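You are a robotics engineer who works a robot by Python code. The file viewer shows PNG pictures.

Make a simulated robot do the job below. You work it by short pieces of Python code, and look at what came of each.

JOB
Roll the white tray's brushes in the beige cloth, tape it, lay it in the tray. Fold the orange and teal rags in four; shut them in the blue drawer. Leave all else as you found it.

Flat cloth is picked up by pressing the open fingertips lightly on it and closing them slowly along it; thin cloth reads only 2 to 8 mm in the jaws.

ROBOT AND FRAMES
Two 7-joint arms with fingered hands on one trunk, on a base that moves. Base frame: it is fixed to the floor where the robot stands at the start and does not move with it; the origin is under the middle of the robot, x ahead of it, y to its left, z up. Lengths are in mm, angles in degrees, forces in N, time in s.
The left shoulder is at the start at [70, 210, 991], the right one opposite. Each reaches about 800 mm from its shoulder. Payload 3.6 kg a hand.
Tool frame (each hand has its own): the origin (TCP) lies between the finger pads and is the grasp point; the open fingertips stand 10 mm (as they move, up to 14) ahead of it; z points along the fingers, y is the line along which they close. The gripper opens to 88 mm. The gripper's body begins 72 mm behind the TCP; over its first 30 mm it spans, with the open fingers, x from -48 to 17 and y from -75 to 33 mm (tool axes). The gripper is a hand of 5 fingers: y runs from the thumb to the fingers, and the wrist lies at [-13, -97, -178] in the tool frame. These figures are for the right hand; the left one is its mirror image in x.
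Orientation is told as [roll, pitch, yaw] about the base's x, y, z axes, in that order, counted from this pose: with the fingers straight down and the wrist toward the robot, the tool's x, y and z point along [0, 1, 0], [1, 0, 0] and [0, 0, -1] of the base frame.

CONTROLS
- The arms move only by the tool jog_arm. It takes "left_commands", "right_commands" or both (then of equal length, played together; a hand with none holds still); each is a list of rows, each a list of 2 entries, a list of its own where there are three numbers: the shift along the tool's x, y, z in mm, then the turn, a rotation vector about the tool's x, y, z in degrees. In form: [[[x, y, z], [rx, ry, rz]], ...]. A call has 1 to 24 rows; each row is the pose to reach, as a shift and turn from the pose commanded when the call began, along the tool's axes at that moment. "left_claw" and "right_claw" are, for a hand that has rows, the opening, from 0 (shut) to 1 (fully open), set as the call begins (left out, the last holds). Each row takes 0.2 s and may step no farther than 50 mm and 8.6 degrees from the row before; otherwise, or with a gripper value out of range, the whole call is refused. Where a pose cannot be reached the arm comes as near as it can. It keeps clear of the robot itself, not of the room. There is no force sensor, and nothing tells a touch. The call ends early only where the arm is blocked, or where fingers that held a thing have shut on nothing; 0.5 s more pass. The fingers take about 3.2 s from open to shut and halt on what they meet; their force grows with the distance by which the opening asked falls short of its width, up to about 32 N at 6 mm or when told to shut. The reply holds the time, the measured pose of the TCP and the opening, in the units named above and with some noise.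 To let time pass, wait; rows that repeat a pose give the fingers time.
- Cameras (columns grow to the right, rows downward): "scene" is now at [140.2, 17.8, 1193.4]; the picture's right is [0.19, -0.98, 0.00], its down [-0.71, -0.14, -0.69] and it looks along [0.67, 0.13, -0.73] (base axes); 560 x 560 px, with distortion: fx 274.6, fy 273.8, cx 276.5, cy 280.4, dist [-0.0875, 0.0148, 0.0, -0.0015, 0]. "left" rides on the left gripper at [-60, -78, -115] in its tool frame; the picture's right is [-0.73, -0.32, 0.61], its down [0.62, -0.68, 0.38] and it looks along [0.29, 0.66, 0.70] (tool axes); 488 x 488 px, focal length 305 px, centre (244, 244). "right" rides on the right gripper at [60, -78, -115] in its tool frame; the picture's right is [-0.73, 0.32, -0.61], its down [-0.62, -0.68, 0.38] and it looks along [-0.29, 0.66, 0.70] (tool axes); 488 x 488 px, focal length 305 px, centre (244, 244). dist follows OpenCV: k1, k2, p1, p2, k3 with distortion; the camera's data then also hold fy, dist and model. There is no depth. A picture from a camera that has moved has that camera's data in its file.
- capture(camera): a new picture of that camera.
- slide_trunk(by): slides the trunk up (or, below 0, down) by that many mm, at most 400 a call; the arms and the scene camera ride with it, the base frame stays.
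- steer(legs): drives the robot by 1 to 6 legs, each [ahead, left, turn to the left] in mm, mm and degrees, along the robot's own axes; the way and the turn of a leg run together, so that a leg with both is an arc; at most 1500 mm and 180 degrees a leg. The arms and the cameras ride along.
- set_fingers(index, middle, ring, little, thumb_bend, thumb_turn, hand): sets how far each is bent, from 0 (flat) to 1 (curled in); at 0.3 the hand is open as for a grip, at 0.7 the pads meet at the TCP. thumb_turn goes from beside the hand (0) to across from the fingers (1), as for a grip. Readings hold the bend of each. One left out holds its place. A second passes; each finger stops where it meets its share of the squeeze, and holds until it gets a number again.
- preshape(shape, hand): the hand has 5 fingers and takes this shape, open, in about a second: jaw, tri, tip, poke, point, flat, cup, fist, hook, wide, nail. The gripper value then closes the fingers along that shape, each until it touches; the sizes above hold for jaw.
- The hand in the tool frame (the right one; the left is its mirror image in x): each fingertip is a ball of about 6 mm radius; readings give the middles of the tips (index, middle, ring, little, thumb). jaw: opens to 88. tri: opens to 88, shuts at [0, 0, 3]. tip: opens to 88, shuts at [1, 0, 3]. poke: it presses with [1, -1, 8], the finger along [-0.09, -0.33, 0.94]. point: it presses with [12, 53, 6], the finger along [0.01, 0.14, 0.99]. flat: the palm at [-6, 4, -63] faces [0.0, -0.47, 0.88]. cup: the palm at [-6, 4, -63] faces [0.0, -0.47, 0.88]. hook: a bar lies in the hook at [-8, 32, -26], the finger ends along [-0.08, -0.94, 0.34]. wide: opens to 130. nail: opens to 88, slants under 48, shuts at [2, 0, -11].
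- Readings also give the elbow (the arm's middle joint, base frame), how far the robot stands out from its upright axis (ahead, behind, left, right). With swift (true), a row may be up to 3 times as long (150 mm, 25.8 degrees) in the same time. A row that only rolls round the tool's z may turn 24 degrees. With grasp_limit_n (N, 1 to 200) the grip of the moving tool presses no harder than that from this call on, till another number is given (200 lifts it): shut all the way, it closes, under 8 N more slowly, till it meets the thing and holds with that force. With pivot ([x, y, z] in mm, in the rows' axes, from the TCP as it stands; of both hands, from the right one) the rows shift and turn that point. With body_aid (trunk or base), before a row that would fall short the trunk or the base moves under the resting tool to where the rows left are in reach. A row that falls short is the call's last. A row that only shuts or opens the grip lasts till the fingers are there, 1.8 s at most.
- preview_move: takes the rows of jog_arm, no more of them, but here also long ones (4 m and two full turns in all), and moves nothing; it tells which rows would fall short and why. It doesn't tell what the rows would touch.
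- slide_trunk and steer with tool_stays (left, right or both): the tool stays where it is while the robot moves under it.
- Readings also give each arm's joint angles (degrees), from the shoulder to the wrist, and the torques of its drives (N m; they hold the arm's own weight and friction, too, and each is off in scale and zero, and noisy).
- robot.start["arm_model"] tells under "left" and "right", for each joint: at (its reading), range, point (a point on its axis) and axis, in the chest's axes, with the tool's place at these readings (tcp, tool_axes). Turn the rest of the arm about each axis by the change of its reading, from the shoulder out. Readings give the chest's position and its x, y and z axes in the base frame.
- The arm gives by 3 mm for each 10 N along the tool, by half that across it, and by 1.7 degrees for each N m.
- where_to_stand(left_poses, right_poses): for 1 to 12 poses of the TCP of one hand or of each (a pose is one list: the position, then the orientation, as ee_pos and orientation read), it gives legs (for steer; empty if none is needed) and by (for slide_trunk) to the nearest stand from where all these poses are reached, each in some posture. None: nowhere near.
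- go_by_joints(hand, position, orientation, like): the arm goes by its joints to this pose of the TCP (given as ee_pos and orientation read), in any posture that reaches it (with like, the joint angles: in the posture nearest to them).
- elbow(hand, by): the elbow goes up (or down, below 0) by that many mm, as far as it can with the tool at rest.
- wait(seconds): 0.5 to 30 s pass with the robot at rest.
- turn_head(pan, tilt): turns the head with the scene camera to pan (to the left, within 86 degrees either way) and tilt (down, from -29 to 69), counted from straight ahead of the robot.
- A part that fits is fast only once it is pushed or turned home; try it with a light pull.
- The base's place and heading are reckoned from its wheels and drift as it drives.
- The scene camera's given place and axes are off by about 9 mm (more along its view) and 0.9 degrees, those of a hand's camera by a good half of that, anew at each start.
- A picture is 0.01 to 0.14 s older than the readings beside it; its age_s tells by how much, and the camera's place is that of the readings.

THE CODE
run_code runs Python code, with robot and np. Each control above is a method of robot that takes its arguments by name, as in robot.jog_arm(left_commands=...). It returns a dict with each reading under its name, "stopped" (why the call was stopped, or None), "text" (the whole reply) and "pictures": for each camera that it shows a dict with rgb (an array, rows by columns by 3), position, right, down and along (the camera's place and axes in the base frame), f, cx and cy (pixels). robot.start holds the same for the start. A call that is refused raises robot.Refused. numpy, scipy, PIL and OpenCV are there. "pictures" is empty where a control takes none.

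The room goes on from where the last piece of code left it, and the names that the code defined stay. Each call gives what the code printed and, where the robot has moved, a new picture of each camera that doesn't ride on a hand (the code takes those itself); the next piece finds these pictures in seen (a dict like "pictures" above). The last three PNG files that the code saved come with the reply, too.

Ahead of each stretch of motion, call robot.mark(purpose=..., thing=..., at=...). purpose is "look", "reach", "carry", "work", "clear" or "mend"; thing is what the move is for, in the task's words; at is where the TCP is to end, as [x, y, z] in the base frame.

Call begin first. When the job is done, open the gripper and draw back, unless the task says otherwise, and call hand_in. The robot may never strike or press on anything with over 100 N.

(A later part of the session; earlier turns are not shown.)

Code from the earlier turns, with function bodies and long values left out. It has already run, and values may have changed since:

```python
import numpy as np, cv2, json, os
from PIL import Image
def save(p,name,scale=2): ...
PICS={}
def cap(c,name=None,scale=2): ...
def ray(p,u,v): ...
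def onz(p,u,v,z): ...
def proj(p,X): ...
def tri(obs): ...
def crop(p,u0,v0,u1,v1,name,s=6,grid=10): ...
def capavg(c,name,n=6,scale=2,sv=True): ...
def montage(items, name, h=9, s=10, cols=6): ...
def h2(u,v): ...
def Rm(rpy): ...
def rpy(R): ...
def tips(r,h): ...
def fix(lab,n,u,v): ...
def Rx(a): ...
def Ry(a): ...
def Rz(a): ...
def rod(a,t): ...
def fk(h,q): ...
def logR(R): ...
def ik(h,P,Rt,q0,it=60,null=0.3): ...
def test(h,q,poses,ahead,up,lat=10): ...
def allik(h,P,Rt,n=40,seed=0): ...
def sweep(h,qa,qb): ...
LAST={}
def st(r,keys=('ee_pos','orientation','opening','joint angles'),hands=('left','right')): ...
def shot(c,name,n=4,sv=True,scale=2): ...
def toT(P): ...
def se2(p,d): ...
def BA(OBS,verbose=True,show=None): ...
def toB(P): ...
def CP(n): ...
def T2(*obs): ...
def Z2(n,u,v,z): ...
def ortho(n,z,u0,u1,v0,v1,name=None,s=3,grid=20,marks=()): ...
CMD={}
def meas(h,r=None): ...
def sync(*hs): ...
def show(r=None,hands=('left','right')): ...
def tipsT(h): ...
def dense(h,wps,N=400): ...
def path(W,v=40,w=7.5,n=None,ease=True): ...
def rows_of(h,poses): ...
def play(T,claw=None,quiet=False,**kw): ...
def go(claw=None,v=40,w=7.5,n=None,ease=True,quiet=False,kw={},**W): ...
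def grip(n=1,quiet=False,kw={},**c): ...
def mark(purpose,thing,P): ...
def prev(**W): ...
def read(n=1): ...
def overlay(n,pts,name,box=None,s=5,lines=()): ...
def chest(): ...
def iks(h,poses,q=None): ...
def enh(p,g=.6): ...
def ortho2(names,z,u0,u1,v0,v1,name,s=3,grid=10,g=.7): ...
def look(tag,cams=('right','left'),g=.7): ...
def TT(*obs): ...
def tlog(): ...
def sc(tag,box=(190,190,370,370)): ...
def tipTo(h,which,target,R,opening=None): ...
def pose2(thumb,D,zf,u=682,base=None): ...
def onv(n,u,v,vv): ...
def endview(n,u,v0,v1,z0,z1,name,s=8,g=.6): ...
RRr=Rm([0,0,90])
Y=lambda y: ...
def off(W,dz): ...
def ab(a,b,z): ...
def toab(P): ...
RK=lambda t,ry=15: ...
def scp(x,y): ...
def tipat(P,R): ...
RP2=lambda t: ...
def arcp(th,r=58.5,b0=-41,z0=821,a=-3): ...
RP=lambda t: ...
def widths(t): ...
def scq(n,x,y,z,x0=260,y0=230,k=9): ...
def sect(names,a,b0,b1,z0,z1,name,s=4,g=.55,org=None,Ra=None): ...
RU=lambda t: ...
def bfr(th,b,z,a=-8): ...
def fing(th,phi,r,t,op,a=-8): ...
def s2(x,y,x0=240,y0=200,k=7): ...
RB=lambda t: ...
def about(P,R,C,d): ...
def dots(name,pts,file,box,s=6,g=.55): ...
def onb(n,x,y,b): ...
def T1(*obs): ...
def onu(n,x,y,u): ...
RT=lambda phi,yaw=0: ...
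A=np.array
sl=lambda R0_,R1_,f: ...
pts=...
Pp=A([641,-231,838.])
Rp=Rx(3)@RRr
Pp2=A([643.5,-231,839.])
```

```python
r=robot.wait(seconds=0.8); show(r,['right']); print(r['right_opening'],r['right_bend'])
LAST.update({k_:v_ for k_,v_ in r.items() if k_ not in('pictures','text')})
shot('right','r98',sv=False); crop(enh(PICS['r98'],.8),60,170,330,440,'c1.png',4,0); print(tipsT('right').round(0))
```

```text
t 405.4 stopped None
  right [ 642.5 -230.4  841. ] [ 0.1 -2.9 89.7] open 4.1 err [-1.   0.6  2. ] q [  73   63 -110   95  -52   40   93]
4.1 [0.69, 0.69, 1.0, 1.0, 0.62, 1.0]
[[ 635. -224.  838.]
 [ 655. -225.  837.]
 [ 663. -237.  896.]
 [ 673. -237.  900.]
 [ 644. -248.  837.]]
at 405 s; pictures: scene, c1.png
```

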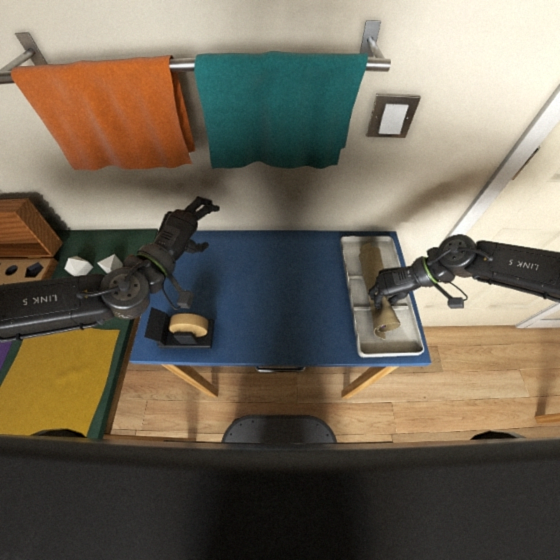

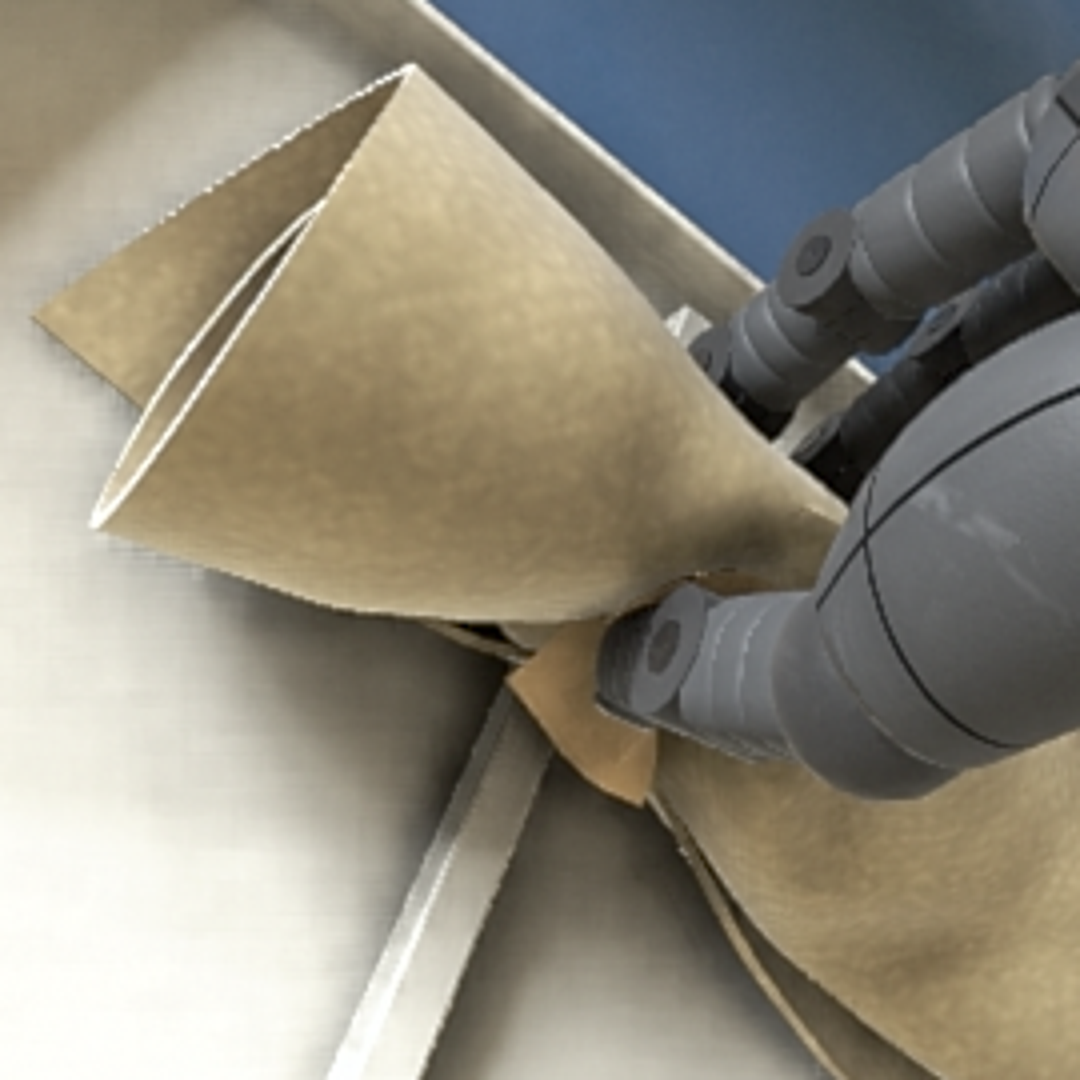

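```python
grip(right=68)
shot('right','r99',n=8,sv=False)
ims=[np.array(Image.fromarray(enh(PICS[n],.9)['rgb']).crop((165,265,295,395)).resize((715,715),Image.BICUBIC)) for n in ('r97','r99')]
Image.fromarray(np.hstack(ims)).save('c2.png'); save(enh(PICS['r99'],.8),'r99.png')
```

```text
t 406.8 stopped None
  right [ 642.8 -231.2  840.1] [ 0.1 -2.9 89.7] open 68.4 err [-0.7 -0.2  1.1] q [  73   63 -110   95  -52   40   93]
at 407 s; pictures: scene, c2.png, r99.png
```

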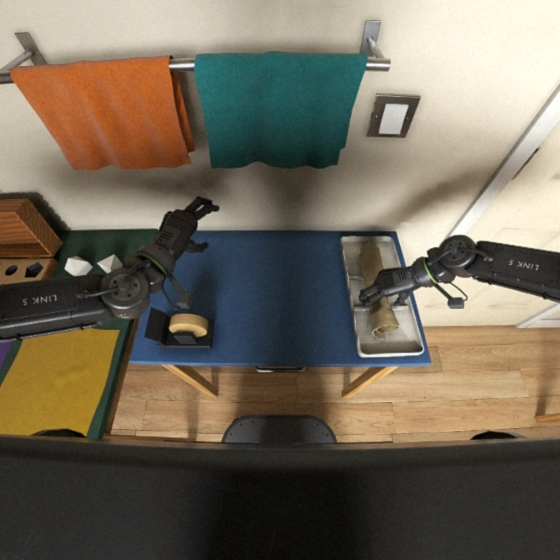

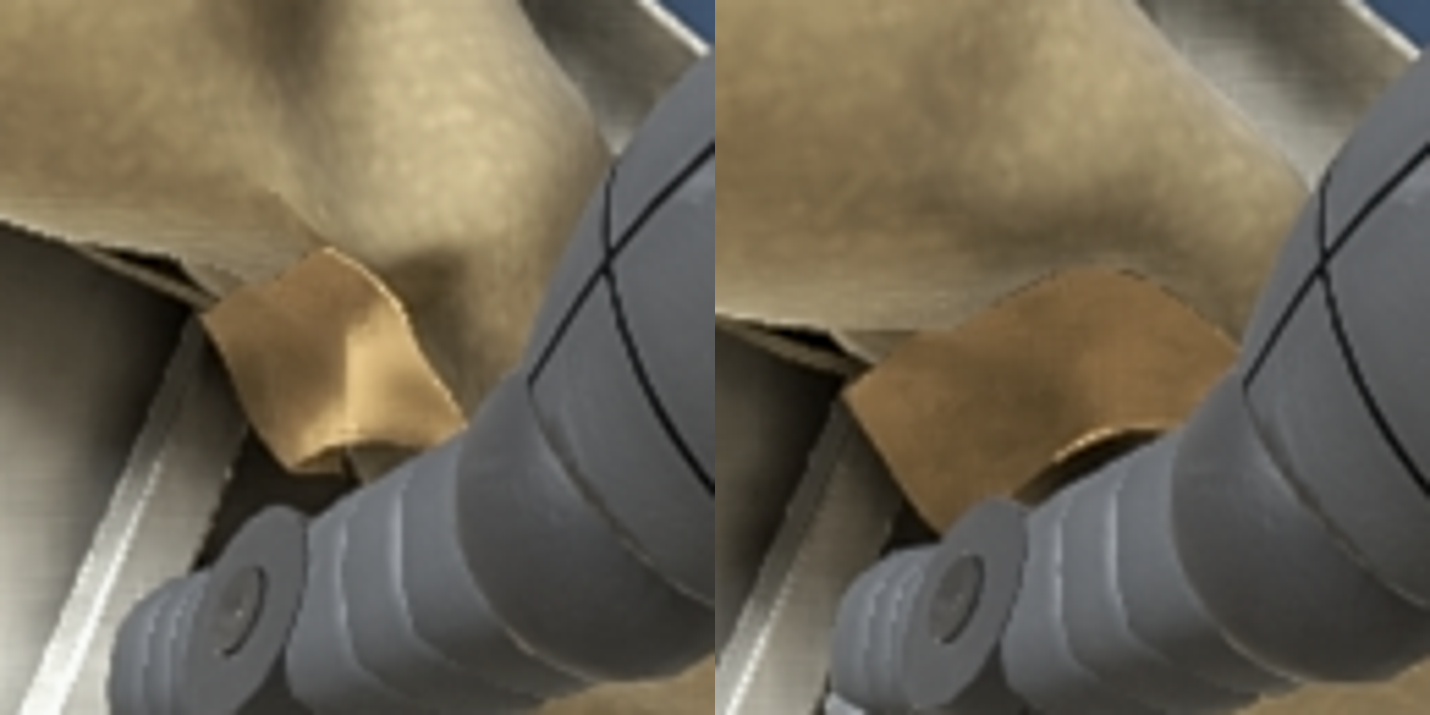

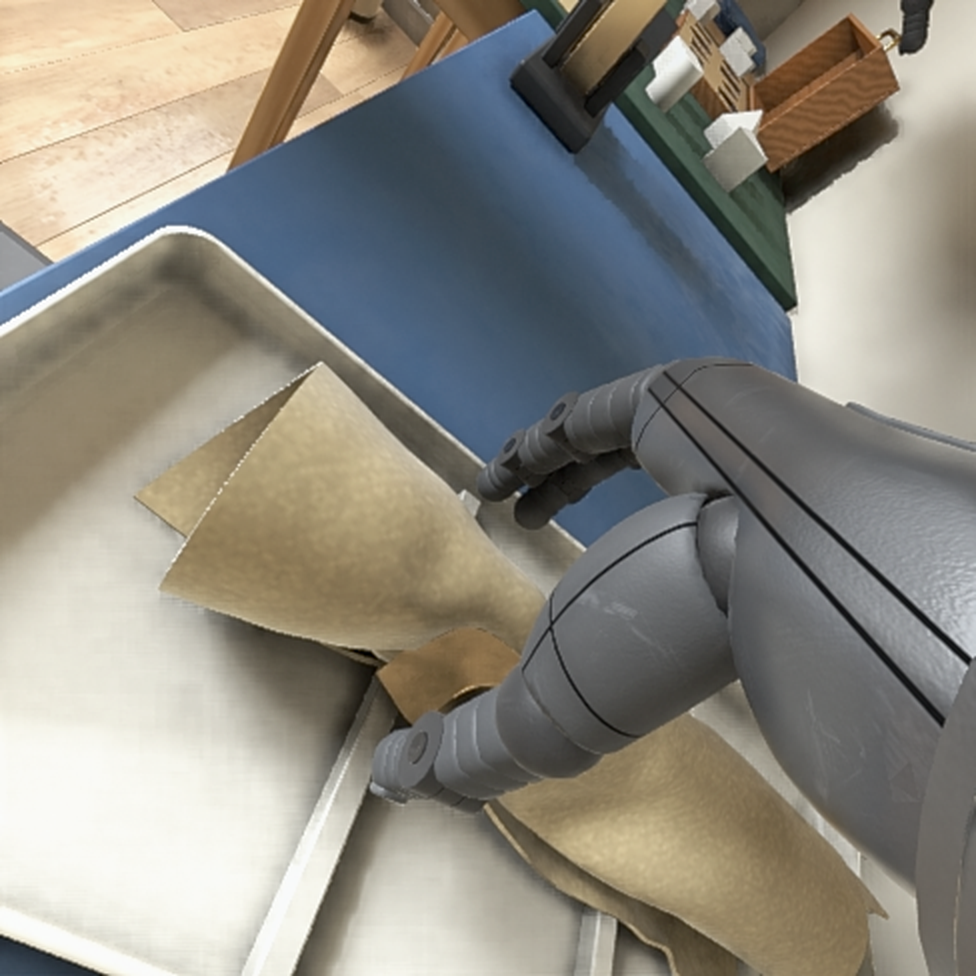

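```python
print(chest())
def ik2(h,poses,u,v,tr,psi=0,q=None,pr=True):
    c=A([u,v,991.+tr]); Rc=Rz(psi); q=np.array(LAST[h+'_joint angles']) if q is None else A(q,float); out=[]
    for P,R in poses:
        q,e,er=ik(h,Rc.T@(np.array(P)-c),Rc.T@R,q); pts=fk(h,q)[2]@Rc.T+c; out.append((e,er))
        if pr: print('  ',h,np.array(P).round(0),'q',q.round(0),'err',round(e,1),round(er,1),'elbow',pts[3].round(0),'wrist',pts[5].round(0))
    return q
for tr in (150,50,-50):
  for yaw in (0,25):
    print('trunk',tr,'yaw',yaw)
    ik2('right',[(A([520,0,722.]),RT(75,yaw)),(A([440,0,722.]),RT(75,yaw))],40,10,tr,q=[10,20,-30,90,20,20,40])
    ik2('left',[(A([520,15,722.]),RT(75,-yaw))],40,10,tr,q=[10,20,-30,90,-20,20,40])
```

```text
(array([ 225.8,    8.3, 1242.2]), array([[ 1., -0.,  0.],
       [ 0.,  1., -0.],
       [-0.,  0.,  1.]]))
trunk 150 yaw 0
   right [520.   0. 722.] q [  1.  -3. -38.  60.  39.  62. -39.] err 0.0 0.0 elbow [ 134. -167.  836.] wrist [323. -13. 674.]
   right [440.   0. 722.] q [-12.  -0. -39.  71.  35.  65. -41.] err 0.0 0.0 elbow [  66. -180.  837.] wrist [243. -13. 674.]
   left [520.  15. 722.] q [  1.  -4. -38.  59.  39.  63. -39.] err 0.0 0.0 elbow [136. 183. 837.] wrist [323.  28. 674.]
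trunk 150 yaw 25
   right [520.   0. 722.] q [  2.   8. -37.  65.  18.  50. -10.] err 0.0 0.0 elbow [ 141. -225.  836.] wrist [347. -95. 674.]
   right [440.   0. 722.] q [ -9.  14. -42.  77.  24.  53. -18.] err 0.0 0.0 elbow [  84. -253.  839.] wrist [267. -95. 674.]
   left [520.  15. 722.] q [  1.   6. -34.  65.  14.  50.  -7.] err 0.0 0.0 elbow [136. 234. 835.] wrist [347. 110. 674.]
trunk 50 yaw 0
   right [520.   0. 722.] q [ -5.   3. -40.  90.  52.  48. -59.] err 0.0 0.0 elbow [ 104. -198.  733.] wrist [323. -13. 674.]
   right [440.   0. 722.] q [-15.   8. -45.  99.  51.  54. -63.] err 0.0 0.0 elbow [  48. -221.  740.] wrist [243. -13. 674.]
   left [520.  15. 722.] q [ -5.   2. -40.  89.  52.  49. -60.] err 0.0 0.0 elbow [106. 214. 733.] wrist [323.  28. 674.]
trunk 50 yaw 25
   right [520.   0. 722.] q [ -6.  10. -30.  94.  17.  29. -12.] err 0.0 0.0 elbow [ 100. -239.  736.] wrist [347. -95. 674.]
   right [440.   0. 722.] q [-16.  18. -38. 104.  30.  34. -28.] err 0.0 0.0 elbow [  50. -277.  748.] wrist [267. -95. 674.]
   left [520.  15. 722.] q [ -8.   6. -27.  94.   7.  28.  -5.] err 0.0 0.0 elbow [ 92. 240. 734.] wrist [347. 110. 674.]
trunk -50 yaw 0
   right [520.   0. 722.] q [ -7.   1. -38. 110.  68.  36. -83.] err 0.0 0.0 elbow [  92. -188.  634.] wrist [323. -13. 674.]
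   right [440.   0. 722.] q [-14.  10. -49. 119.  67.  47. -87.] err 0.0 0.0 elbow [  52. -232.  640.] wrist [243. -13. 674.]
   left [520.  15. 722.] q [ -7.   1. -39. 109.  68.  37. -83.] err 0.0 0.0 elbow [ 95. 206. 634.] wrist [323.  28. 674.]
trunk -50 yaw 25
   right [520.   0. 722.] q [ -9.   6. -25. 114.   5.   8.  -4.] err 0.0 0.0 elbow [  85. -219.  635.] wrist [347. -95. 674.]
   right [440.   0. 722.] q [-23.   9. -28. 125.  15.  12. -19.] err 0.0 0.0 elbow [  12. -237.  650.] wrist [267. -95. 674.]
   left [520.  15. 722.] q [-10.   3. -23. 114. -14.   9.  13.] err 0.0 0.0 elbow [ 80. 223. 635.] wrist [347. 110. 674.]
at 407 s; pictures: none, as the robot has not moved
```

```python
P2=A([660,-235,950.])
mark('clear','roll of brushes',P2)
go(right=[(A([644,-231,885.]),Rp),(P2,Rz(-18)@Rx(8)@RRr)],n=7)
look('100',['right']); sc(100,(280,200,440,380))
crop(enh(PICS['r100'],.9),100,270,300,470,'c2.png',5,0)
```

```text
t 408.8 stopped None
  right [ 659.  -235.8  950.9] [ 0.3 -8.1 71.7] open 68.4 err [-1.  -0.8  0.9] q [  87   75 -111  110  -56   37  117]
at 409 s; pictures: scene, r100.png, c1.png, c2.png
```

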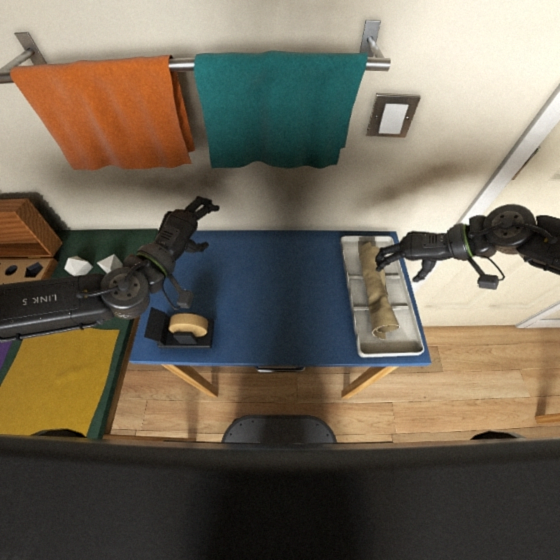

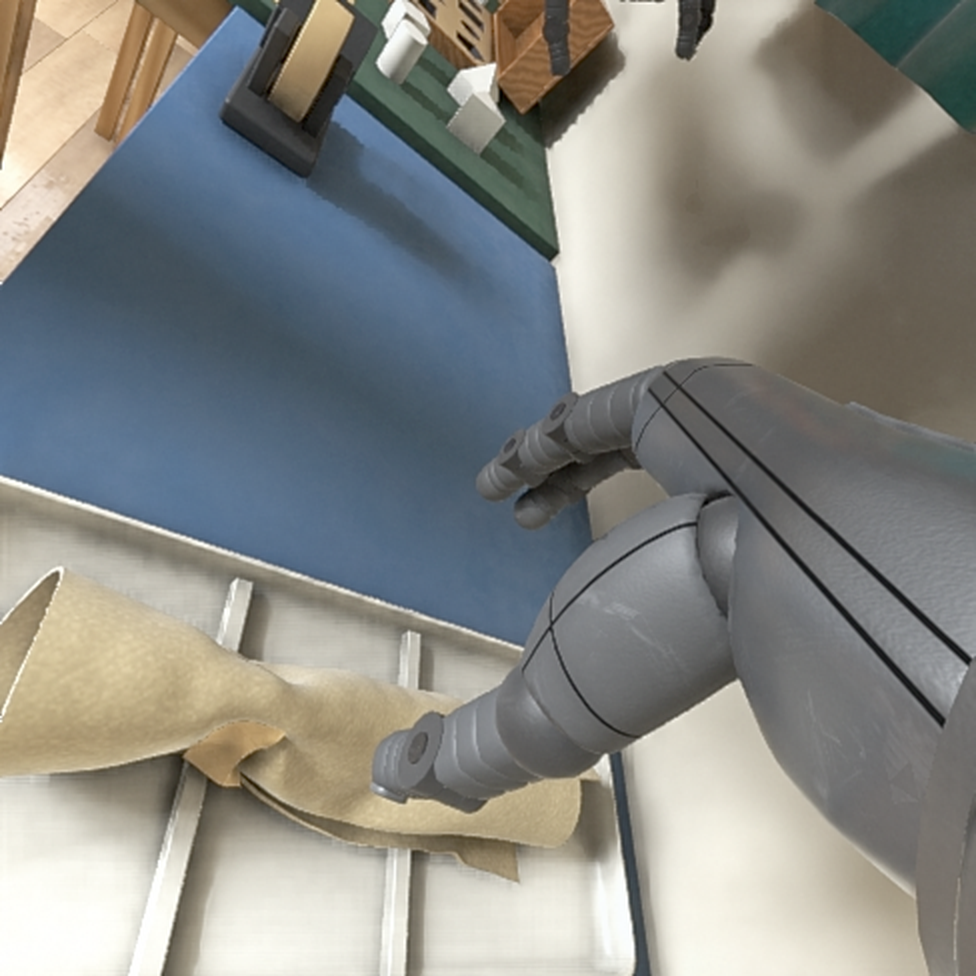

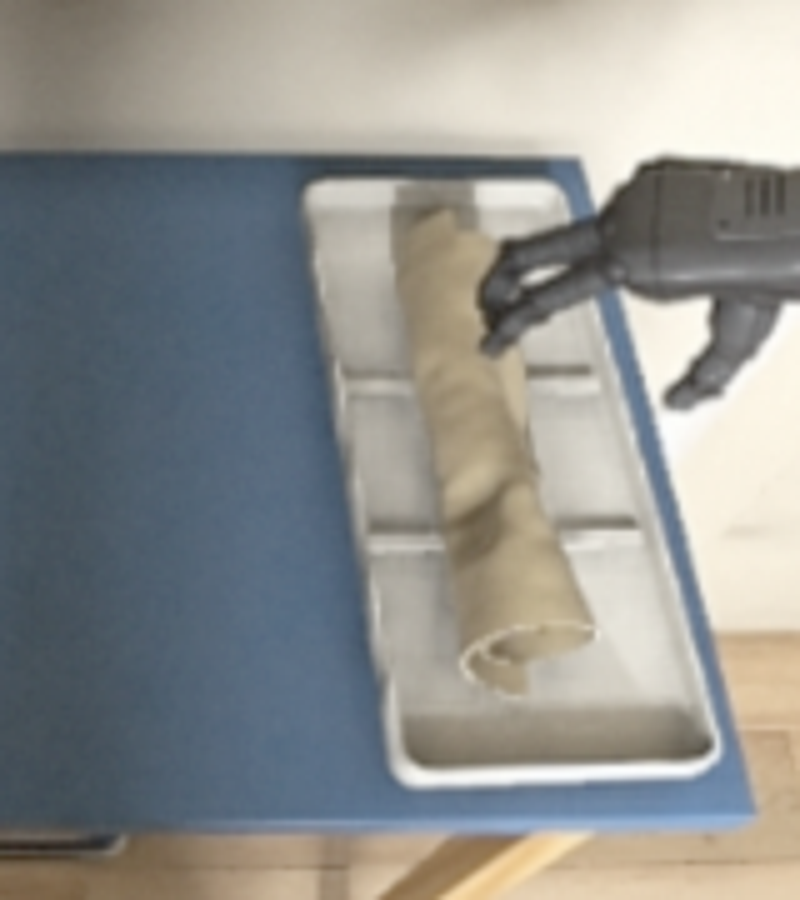

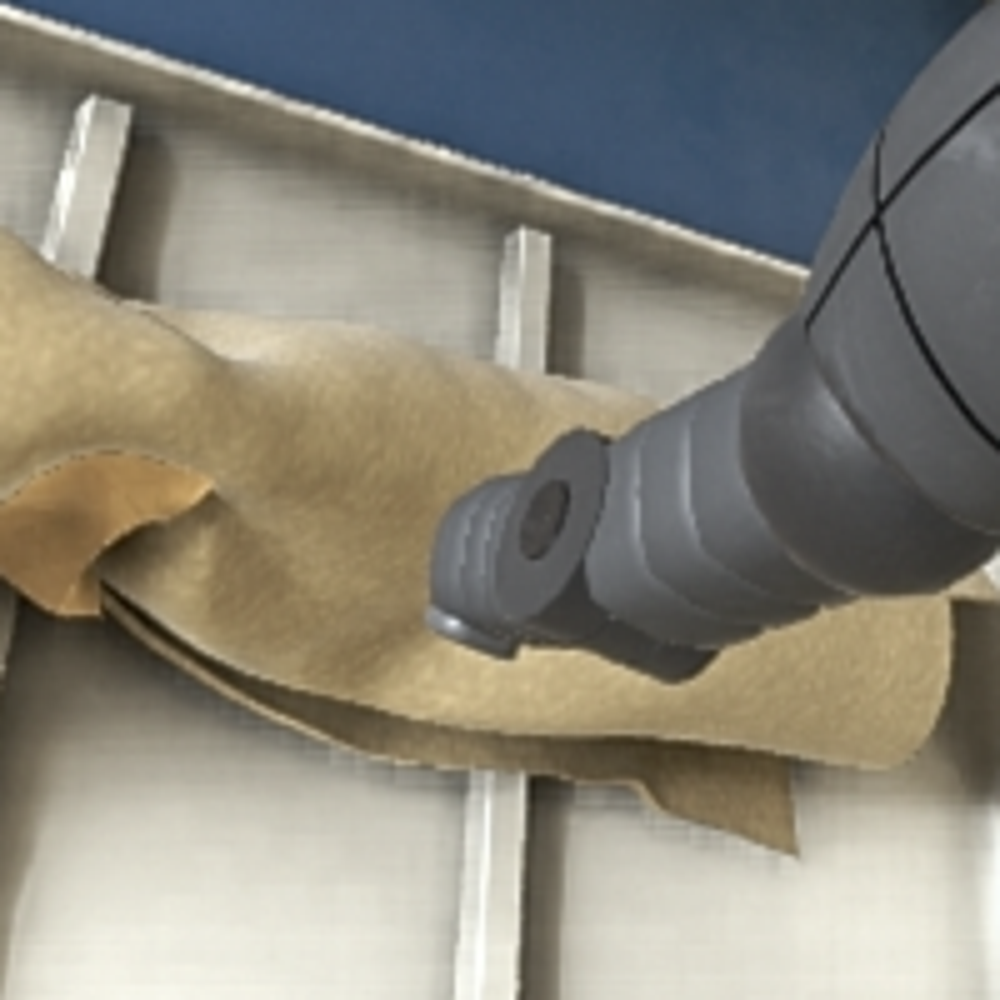

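```python
mark('reach','blue drawer',A([450,0,725.]))
r=robot.steer(legs=[[-220,0,0]]); show(r)
r=robot.slide_trunk(by=-125); show(r); sync()
print(LAST['robot x, y, heading'],chest()[0],toT(LAST['left_elbow']),toT(LAST['right_elbow']))
look('101',['right','left','scene'])
```

```text
t 411.0 stopped None
  left [ 496.5  146.6 1015.9] [  0.1 -50.  -25.5] open 65.0 err [-228.5   -3.4    0.9] q [ 61  66 -98 128 -47 -45 114]
  right [ 429.9 -238.8  952.1] [ 0.2 -8.2 71.5] open 68.4 err [-230.1   -3.8    2.1] q [  87   75 -111  110  -56   37  117]
t 413.1 stopped None
  left [497.5 146.6 891. ] [ -0.  -49.9 -25.5] open 65.0 err [-227.5   -3.4 -124. ] q [ 61  66 -98 128 -47 -45 114]
  right [ 430.7 -239.1  827.3] [ 0.3 -8.2 71.5] open 68.4 err [-229.3   -4.1 -122.7] q [  88   75 -111  110  -56   37  117]
[-3.1, 7.8, 11.6] [  -1.5    7.5 1116.5] [ 198.4  485.7 1040. ] [ 168.9 -492.9 1102. ]
at 413 s; pictures: scene, r101.png, l101.png, s101.png
```

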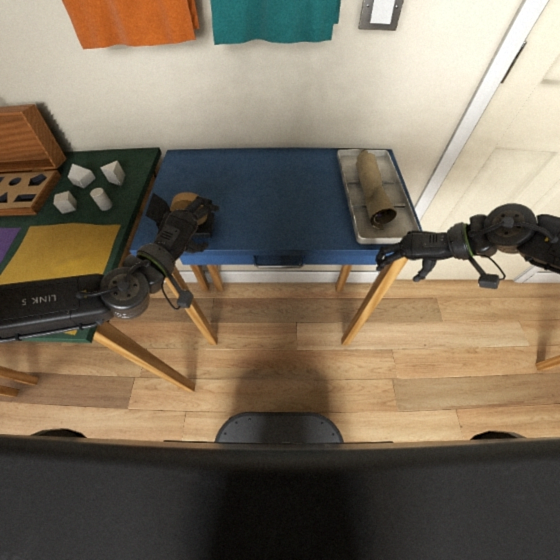

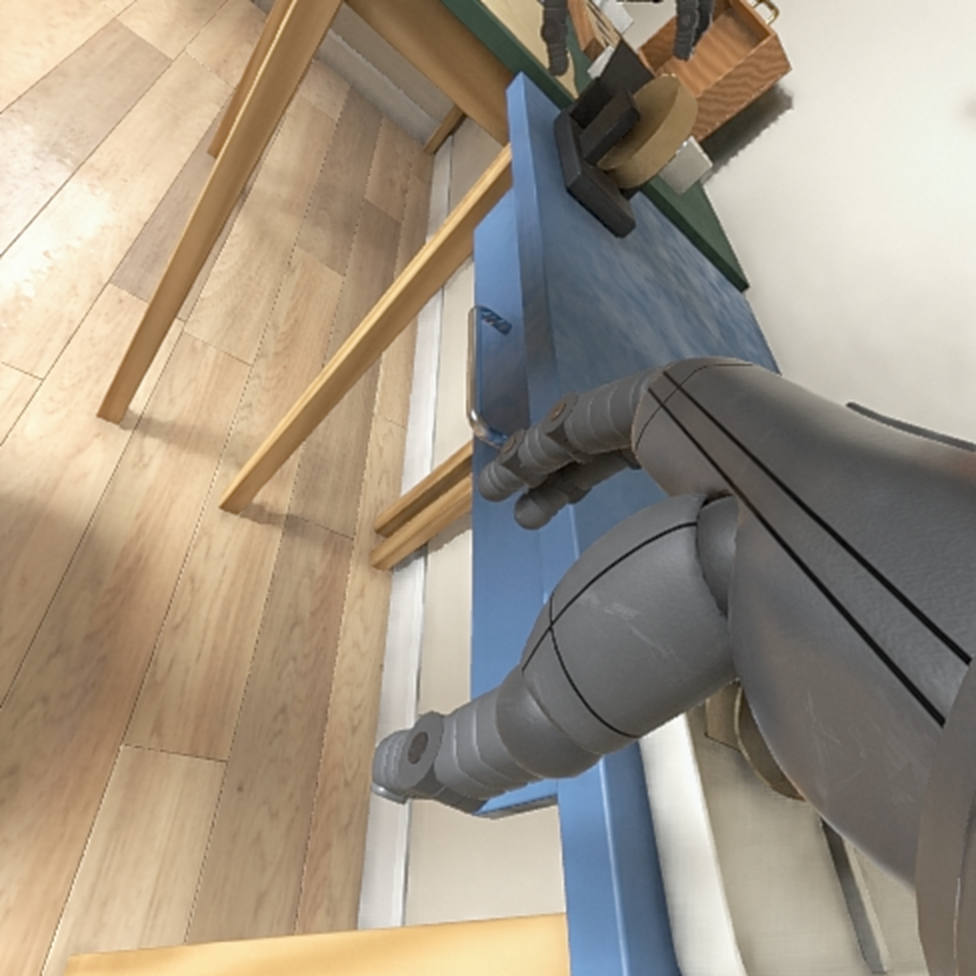

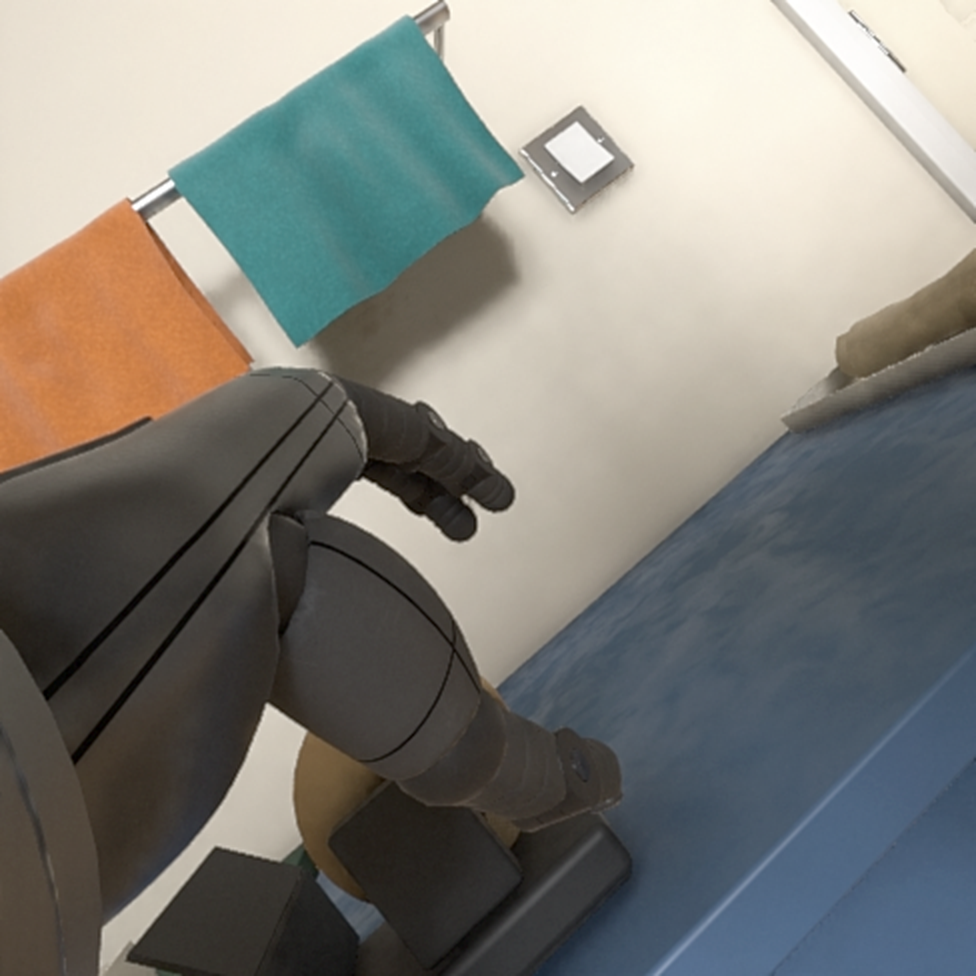

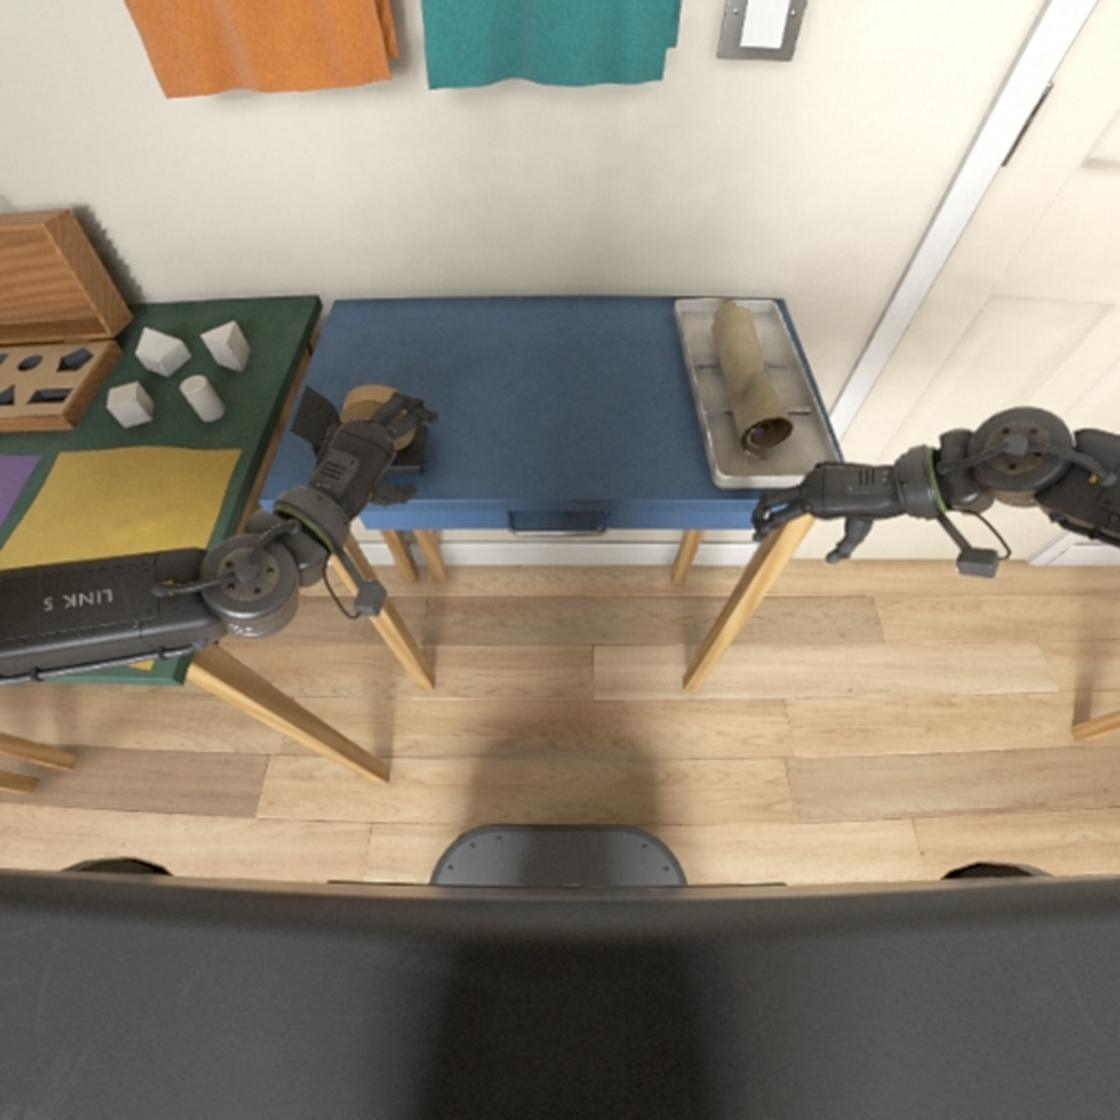

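```python
for n,pp in (('s101',[(336,300),(781,299),(258,499)]),('s88',[(330,463),(793,463),(260,720),(862,725)])):
    print(n,[Z2(n,x,y,799.5).round(0) for x,y in pp])
print('r101 corners',Z2('r101',522,72,799.5).round(0))
a=np.array(Image.fromarray(enh(PICS['r101'],.8)['rgb']).crop((215,135,295,235)).resize((720,900),Image.BICUBIC))
b=np.array(Image.fromarray(enh(PICS['s101'],.6)['rgb']).crop((245,225,315,285)).resize((700,600),Image.BICUBIC))
c=np.zeros((900,700,3),np.uint8); c[:600]=b
Image.fromarray(np.hstack([a,c])).save('c1.png')
```

```text
s101 [array([903., 352., 800.]), array([ 900., -338.,  800.]), array([512., 357., 800.])]
s88 [array([901., 356., 800.]), array([ 902., -341.,  800.]), array([512., 354., 800.]), array([ 510., -339.,  800.])]
r101 corners [511. 357. 800.]
at 413 s; pictures: c1.png
```

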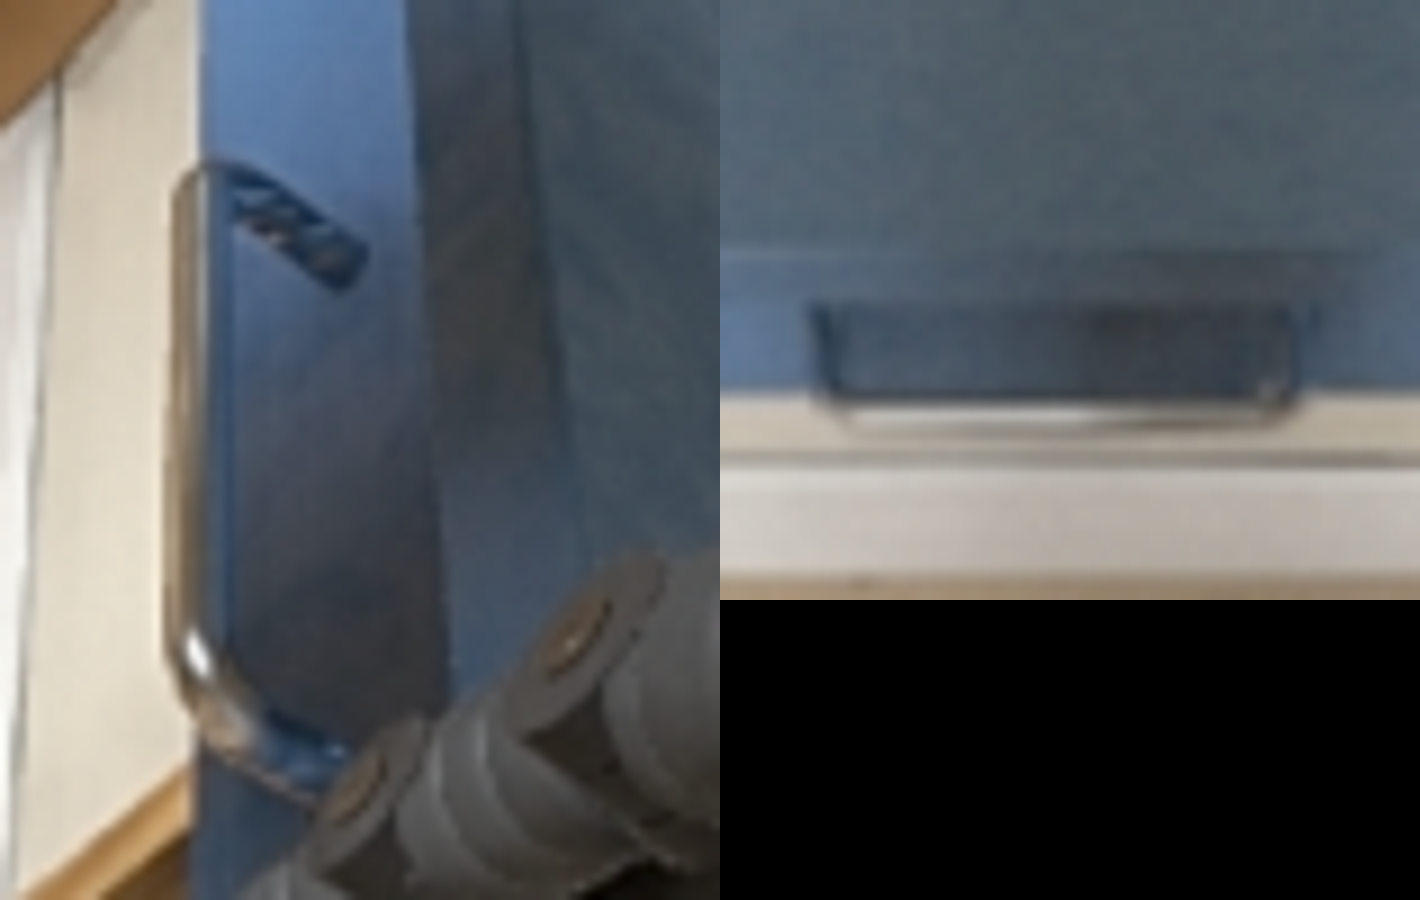

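```python
def uz(*obs):
    M=[];b=[]
    for n,x,y in obs:
        o,d=ray(CP(n),x,y); nn=A([d[2],-d[0]]); nn/=np.linalg.norm(nn); M.append(nn); b.append(nn@o[[0,2]])
    M=A(M);b=A(b); X=np.linalg.lstsq(M,b,rcond=None)[0]; return X.round(1),(M@X-b).round(1)
print('bar',uz(('r101',215+200/9-.5,135+450/9),('s101',280,265.7),('s55',280,358.9),('s92',280,369.6),('s1',306,542)))
print('front bottom',uz(('r101',215+200/9-.5,135+80/9),('s101',250,263.5),('scene0',200,299.3),('s1',176.5,514.5),('r101',236,330)))
def onz1(n,x,y,z): return onz(CP(n),x,y,z).round(1)
print('post root',[onz1('r101',215+350/9-.5,135+268/9-.5,z) for z in (720,725,730)])
print('table low edge',uz(('r101',215+425/9-.5,135+300/9),('s101',280,254.5),('scene0',200,285.7),('s55',280,353.5)))
print('drawer corners',T1(('r101',245,408.5),('s101',375,263.5)))
W=[(A([425,-150,800.]),sl(CMD['right'][1],RT(76,25),.35)),(A([430,-60,745.]),sl(CMD['right'][1],RT(76,25),.8)),(A([455,-15,727.]),RT(76,25))]
iks('right',W+[(A([522,5,724.]),RT(76,25)),(A([400,5,724.]),RT(76,25)),(A([290,5,724.]),RT(76,25))])
print(prev(right=W+[(A([522,5,724.]),RT(76,25)),(A([400,5,724.]),RT(76,25)),(A([290,5,724.]),RT(76,25))]))
```

```text
bar (array([513.4, 724.2]), array([ 0.8,  0.9, -0.2,  0.5, -1.9]))
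front bottom (array([550.3, 680.4]), array([-0.8,  1. ,  1.3, -0.9, -0.7]))
post root [array([551.1,  81.5, 720. ]), array([546.3,  72.4, 725. ]), array([541.5,  63.3, 730. ])]
table low edge (array([510.1, 776.7]), array([-0.1,  0.4, -0.1, -0.1]))
drawer corners (array([ 550.4, -254.5,  687.7]), [3.5, 3.5])
   right [ 425. -150.  800.] q [ 35.  72. -72. 120. -31.   2.  81.] err 0.0 0.0 elbow [ 141. -487. 1022.] wrist [ 327. -296.  902.]
   right [430. -60. 745.] q [-18.  14. -17. 100. -29.  26.  33.] err 0.0 0.0 elbow [   2. -271.  823.] wrist [ 269. -183.  741.]
   right [455. -15. 727.] q [ -7.   8. -30.  78.   9.  45.  -5.] err 0.0 0.0 elbow [  54. -234.  810.] wrist [ 283. -109.  676.]
   right [522.   5. 724.] q [  9.   8. -41.  64.  24.  48. -11.] err 0.0 0.0 elbow [ 136. -227.  817.] wrist [350. -89. 673.]
   right [400.   5. 724.] q [ -8.  15. -44.  83.  28.  50. -23.] err 0.0 0.0 elbow [  42. -265.  816.] wrist [228. -89. 673.]
   right [290.   5. 724.] q [-22.  20. -49.  91.  27.  58. -30.] err 0.0 0.0 elbow [ -26. -287.  834.] wrist [118. -89. 673.]
every row is in reach
right fingertips at the last pose, as now bent (base frame): [[289.0, 78.0, 761.0], [298.0, 66.0, 761.0], [258.0, 19.0, 728.0], [260.0, 9.0, 728.0], [278.0, 60.0, 682.0]]
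at 413 s; pictures: scene
```

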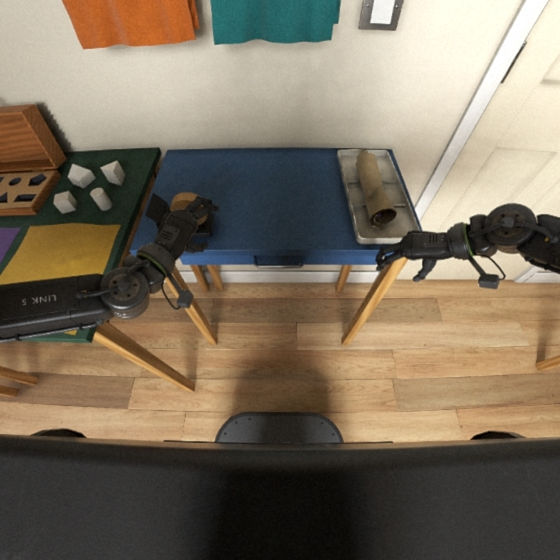

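```python
RH=RT(78,20)
W=[(A([422,-150,798.]),sl(CMD['right'][1],RH,.35)),(A([428,-60,745.]),sl(CMD['right'][1],RH,.8)),(A([468,-11,730.]),RH)]
mark('reach','blue drawer handle',A([521,8,725.]))
go(right=W,n=18,claw={'right':36},kw=dict(grasp_limit_n=200))
look('102',['right']); print(tipsT('right').round(0),toT(LAST['right_elbow']))
```

```text
t 419.0 stopped None
  right [469.3 -11.6 728.9] [ -0.3 -78.1  20.1] open 34.7 err [ 1.3 -0.6 -1.1] q [  13   21  -66   75 -121  -63  144]
[[474.  -2. 752.]
 [479. -16. 752.]
 [433. -47. 733.]
 [430. -59. 733.]
 [468. -12. 705.]] [ 141.6 -285.9  830. ]
at 419 s; pictures: scene, r102.png
```

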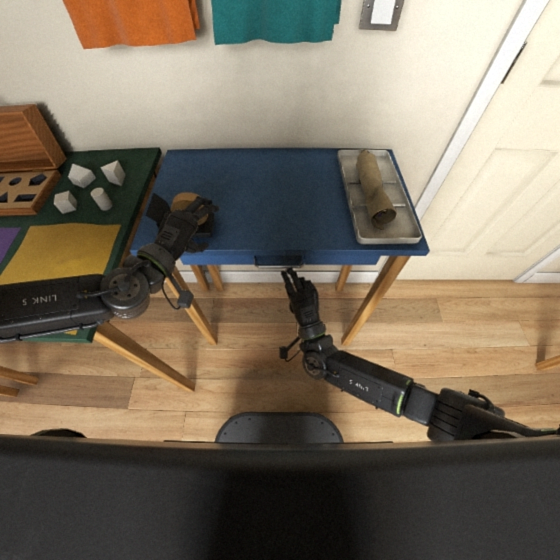

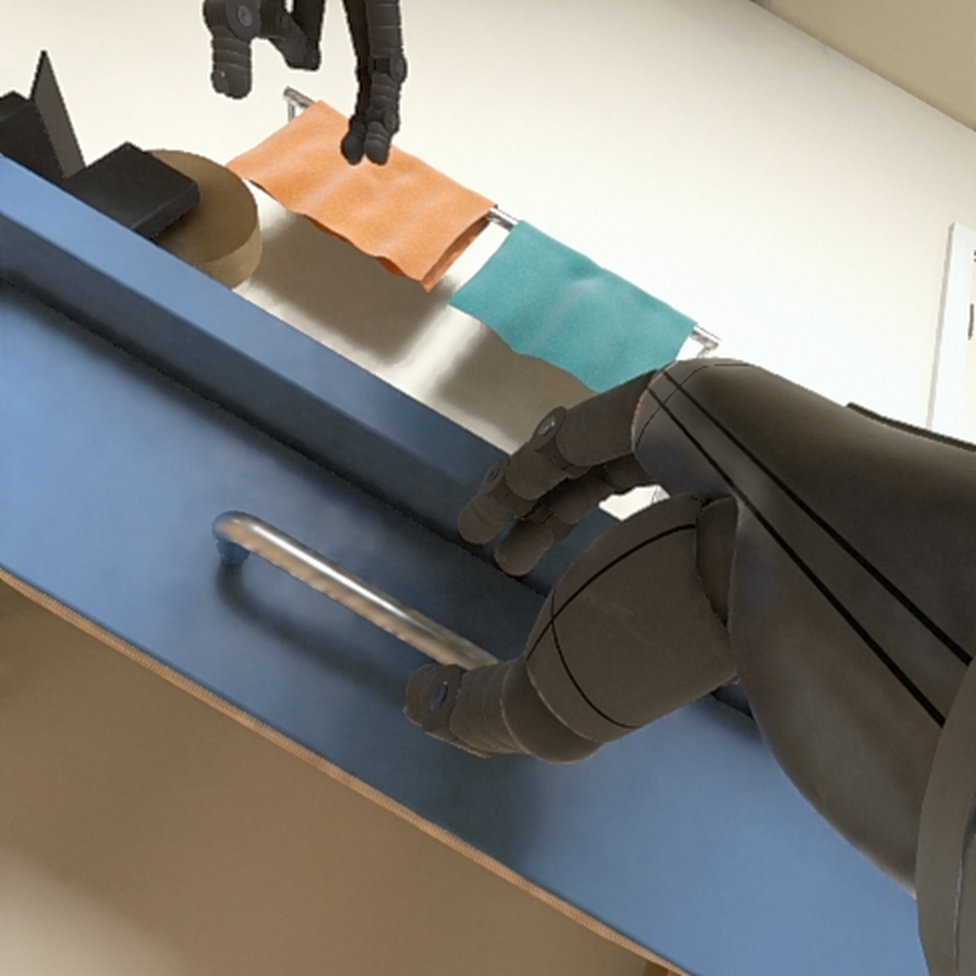

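```python
print('bar',uz(('r102',*h2(360,592)),('r101',215+200/9-.5,135+450/9),('s101',280,265.7),('s55',280,358.9)))
print('front bottom',uz(('r102',*h2(300,752)),('r101',215+200/9-.5,135+80/9),('s101',250,263.5)))
print('front top',onu('r102',*h2(250,425),550),onu('r102',*h2(250,378),510))
print(prev(right=[(A([523,6,725.]),RH),(A([400,6,725.]),RH),(A([290,6,725.]),RH)]))
```

```text
bar (array([511.4, 728.7]), array([ 0.2, -0.5, -0. ,  0.5]))
front bottom (array([548. , 683.7]), array([ 0.1, -1.1,  1. ]))
front top [550.   96.4 775.5] [510.   90.6 773.2]
every row is in reach
right fingertips at the last pose, as now bent (base frame): [[286.0, 75.0, 746.0], [294.0, 64.0, 746.0], [255.0, 23.0, 727.0], [255.0, 11.0, 728.0], [282.0, 64.0, 699.0]]
at 419 s; pictures: scene
```

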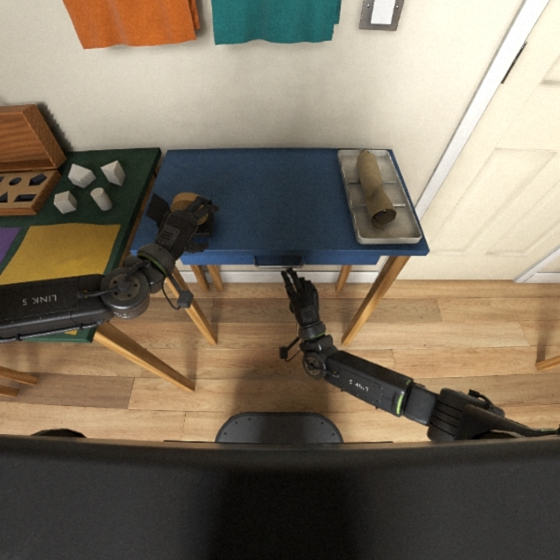

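```python
P,R=meas('right'); p=CP('r102')
def intool(x,y,xt):
    o,d=ray(p,*h2(x,y)); o=R.T@(o-P); d=R.T@d; X=o+d*(xt-o[0])/d[0]; return X.round(1),(R@X).round(0)
for lab,x,y,xt in [('tip',476,522,6),('DIP',497,478,12),('DIPback',503,458,6),('PIP',550,428,13),('PIPback',558,406,6),('MCPback',660,366,6),('th tip',420,700,0),('th j',440,690,8)]: print(lab,*intool(x,y,xt))
```

```text
tip [ 6.  27.8  7.7] [10. 10. 26.]
DIP [12.  32.6 -6.6] [-4. 11. 33.]
DIPback [ 6.  57.2  9.7] [18. 13. 54.]
PIP [ 13.   39.1 -26.4] [-21.   6.  44.]
PIPback [  6.   67.7 -12.2] [-0.  6. 69.]
MCPback [  6.   50.6 -54. ] [-42.  -9.  61.]
th tip [  0.  -24.8   7.6] [  2.   1. -26.]
th j [  8.  -30.7 -15.7] [-23.   0. -27.]
at 419 s; pictures: none, as the robot has not moved
```

```python
RH=RT(81,18); PH=A([517,6,727.5])
go(right=[(A([495,-1,727.5]),RH),(PH,RH)],n=6,claw={'right':26})
shot('right','r103',sv=False)
mark('work','blue drawer',A([400,6,727.]))
grip(right=0,kw=dict(grasp_limit_n=200))
shot('right','r104',sv=False); print(tipsT('right').round(0))
ims=[np.array(Image.fromarray(enh(PICS[n],.7)['rgb']).crop((120,150,360,390)).resize((720,720),Image.BICUBIC)) for n in ('r103','r104')]
Image.fromarray(np.hstack(ims)).save('c1.png')
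```

```text
t 420.7 stopped None
  right [518.    5.7 725.9] [ -1.5 -81.1  19.6] open 25.4 err [ 1.  -0.3 -1.6] q [  20   12  -67   58 -123  -67  150]
t 422.5 stopped None
  right [522.5   5.6 723.5] [ -1.  -80.9  19.1] open 0.0 err [ 5.5 -0.4 -4. ] q [  20   11  -67   57 -123  -67  151]
[[524.  14. 727.]
 [522.  -3. 718.]
 [482. -30. 725.]
 [479. -41. 725.]
 [523.   7. 721.]]
at 423 s; pictures: scene, c1.png
```

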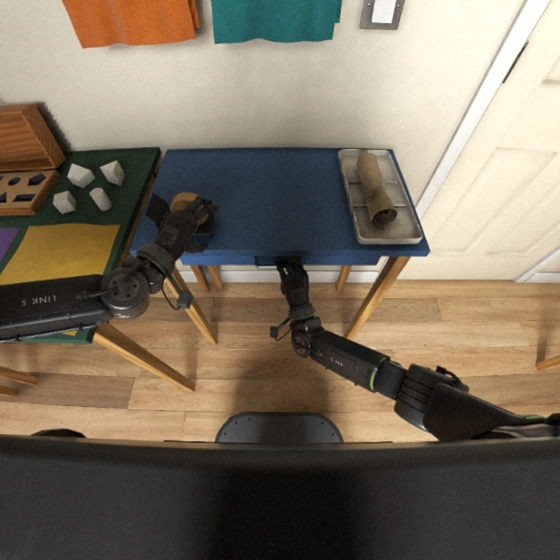

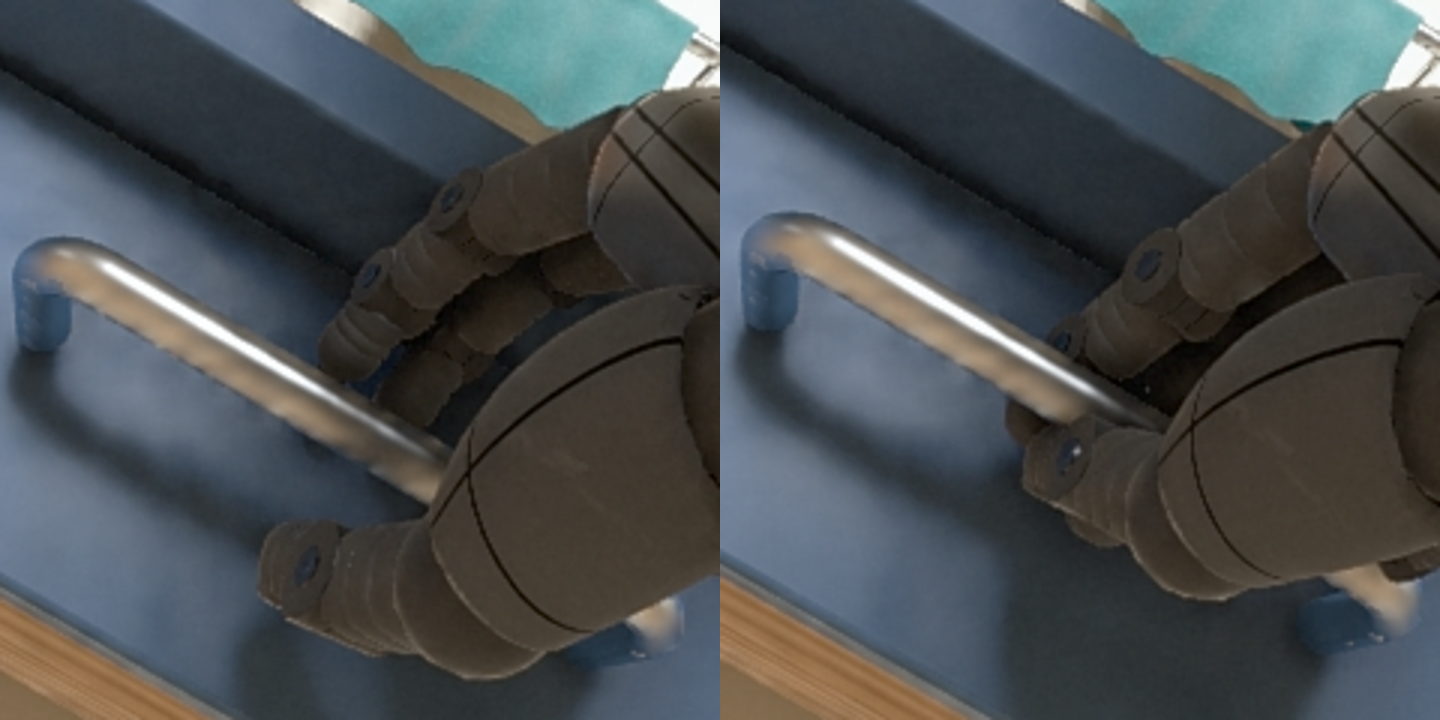

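```python
PH2=A([370,6,726.])
mark('work','blue drawer',PH2)
go(right=[(PH2,RH)],n=14)
look('105',['right','scene']); print(LAST['right_joint torques'])
```

```text
t 425.7 stopped None
  right [376.5   5.7 723.5] [ -0.1 -80.9  18.1] open 0.0 err [ 6.5 -0.3 -2.5] q [   1   20  -67   79 -129  -71  138]
[-2.34, 0.78, -1.96, 3.39, -1.64, -0.68, 0.24]
at 426 s; pictures: scene, r105.png, s105.png
```

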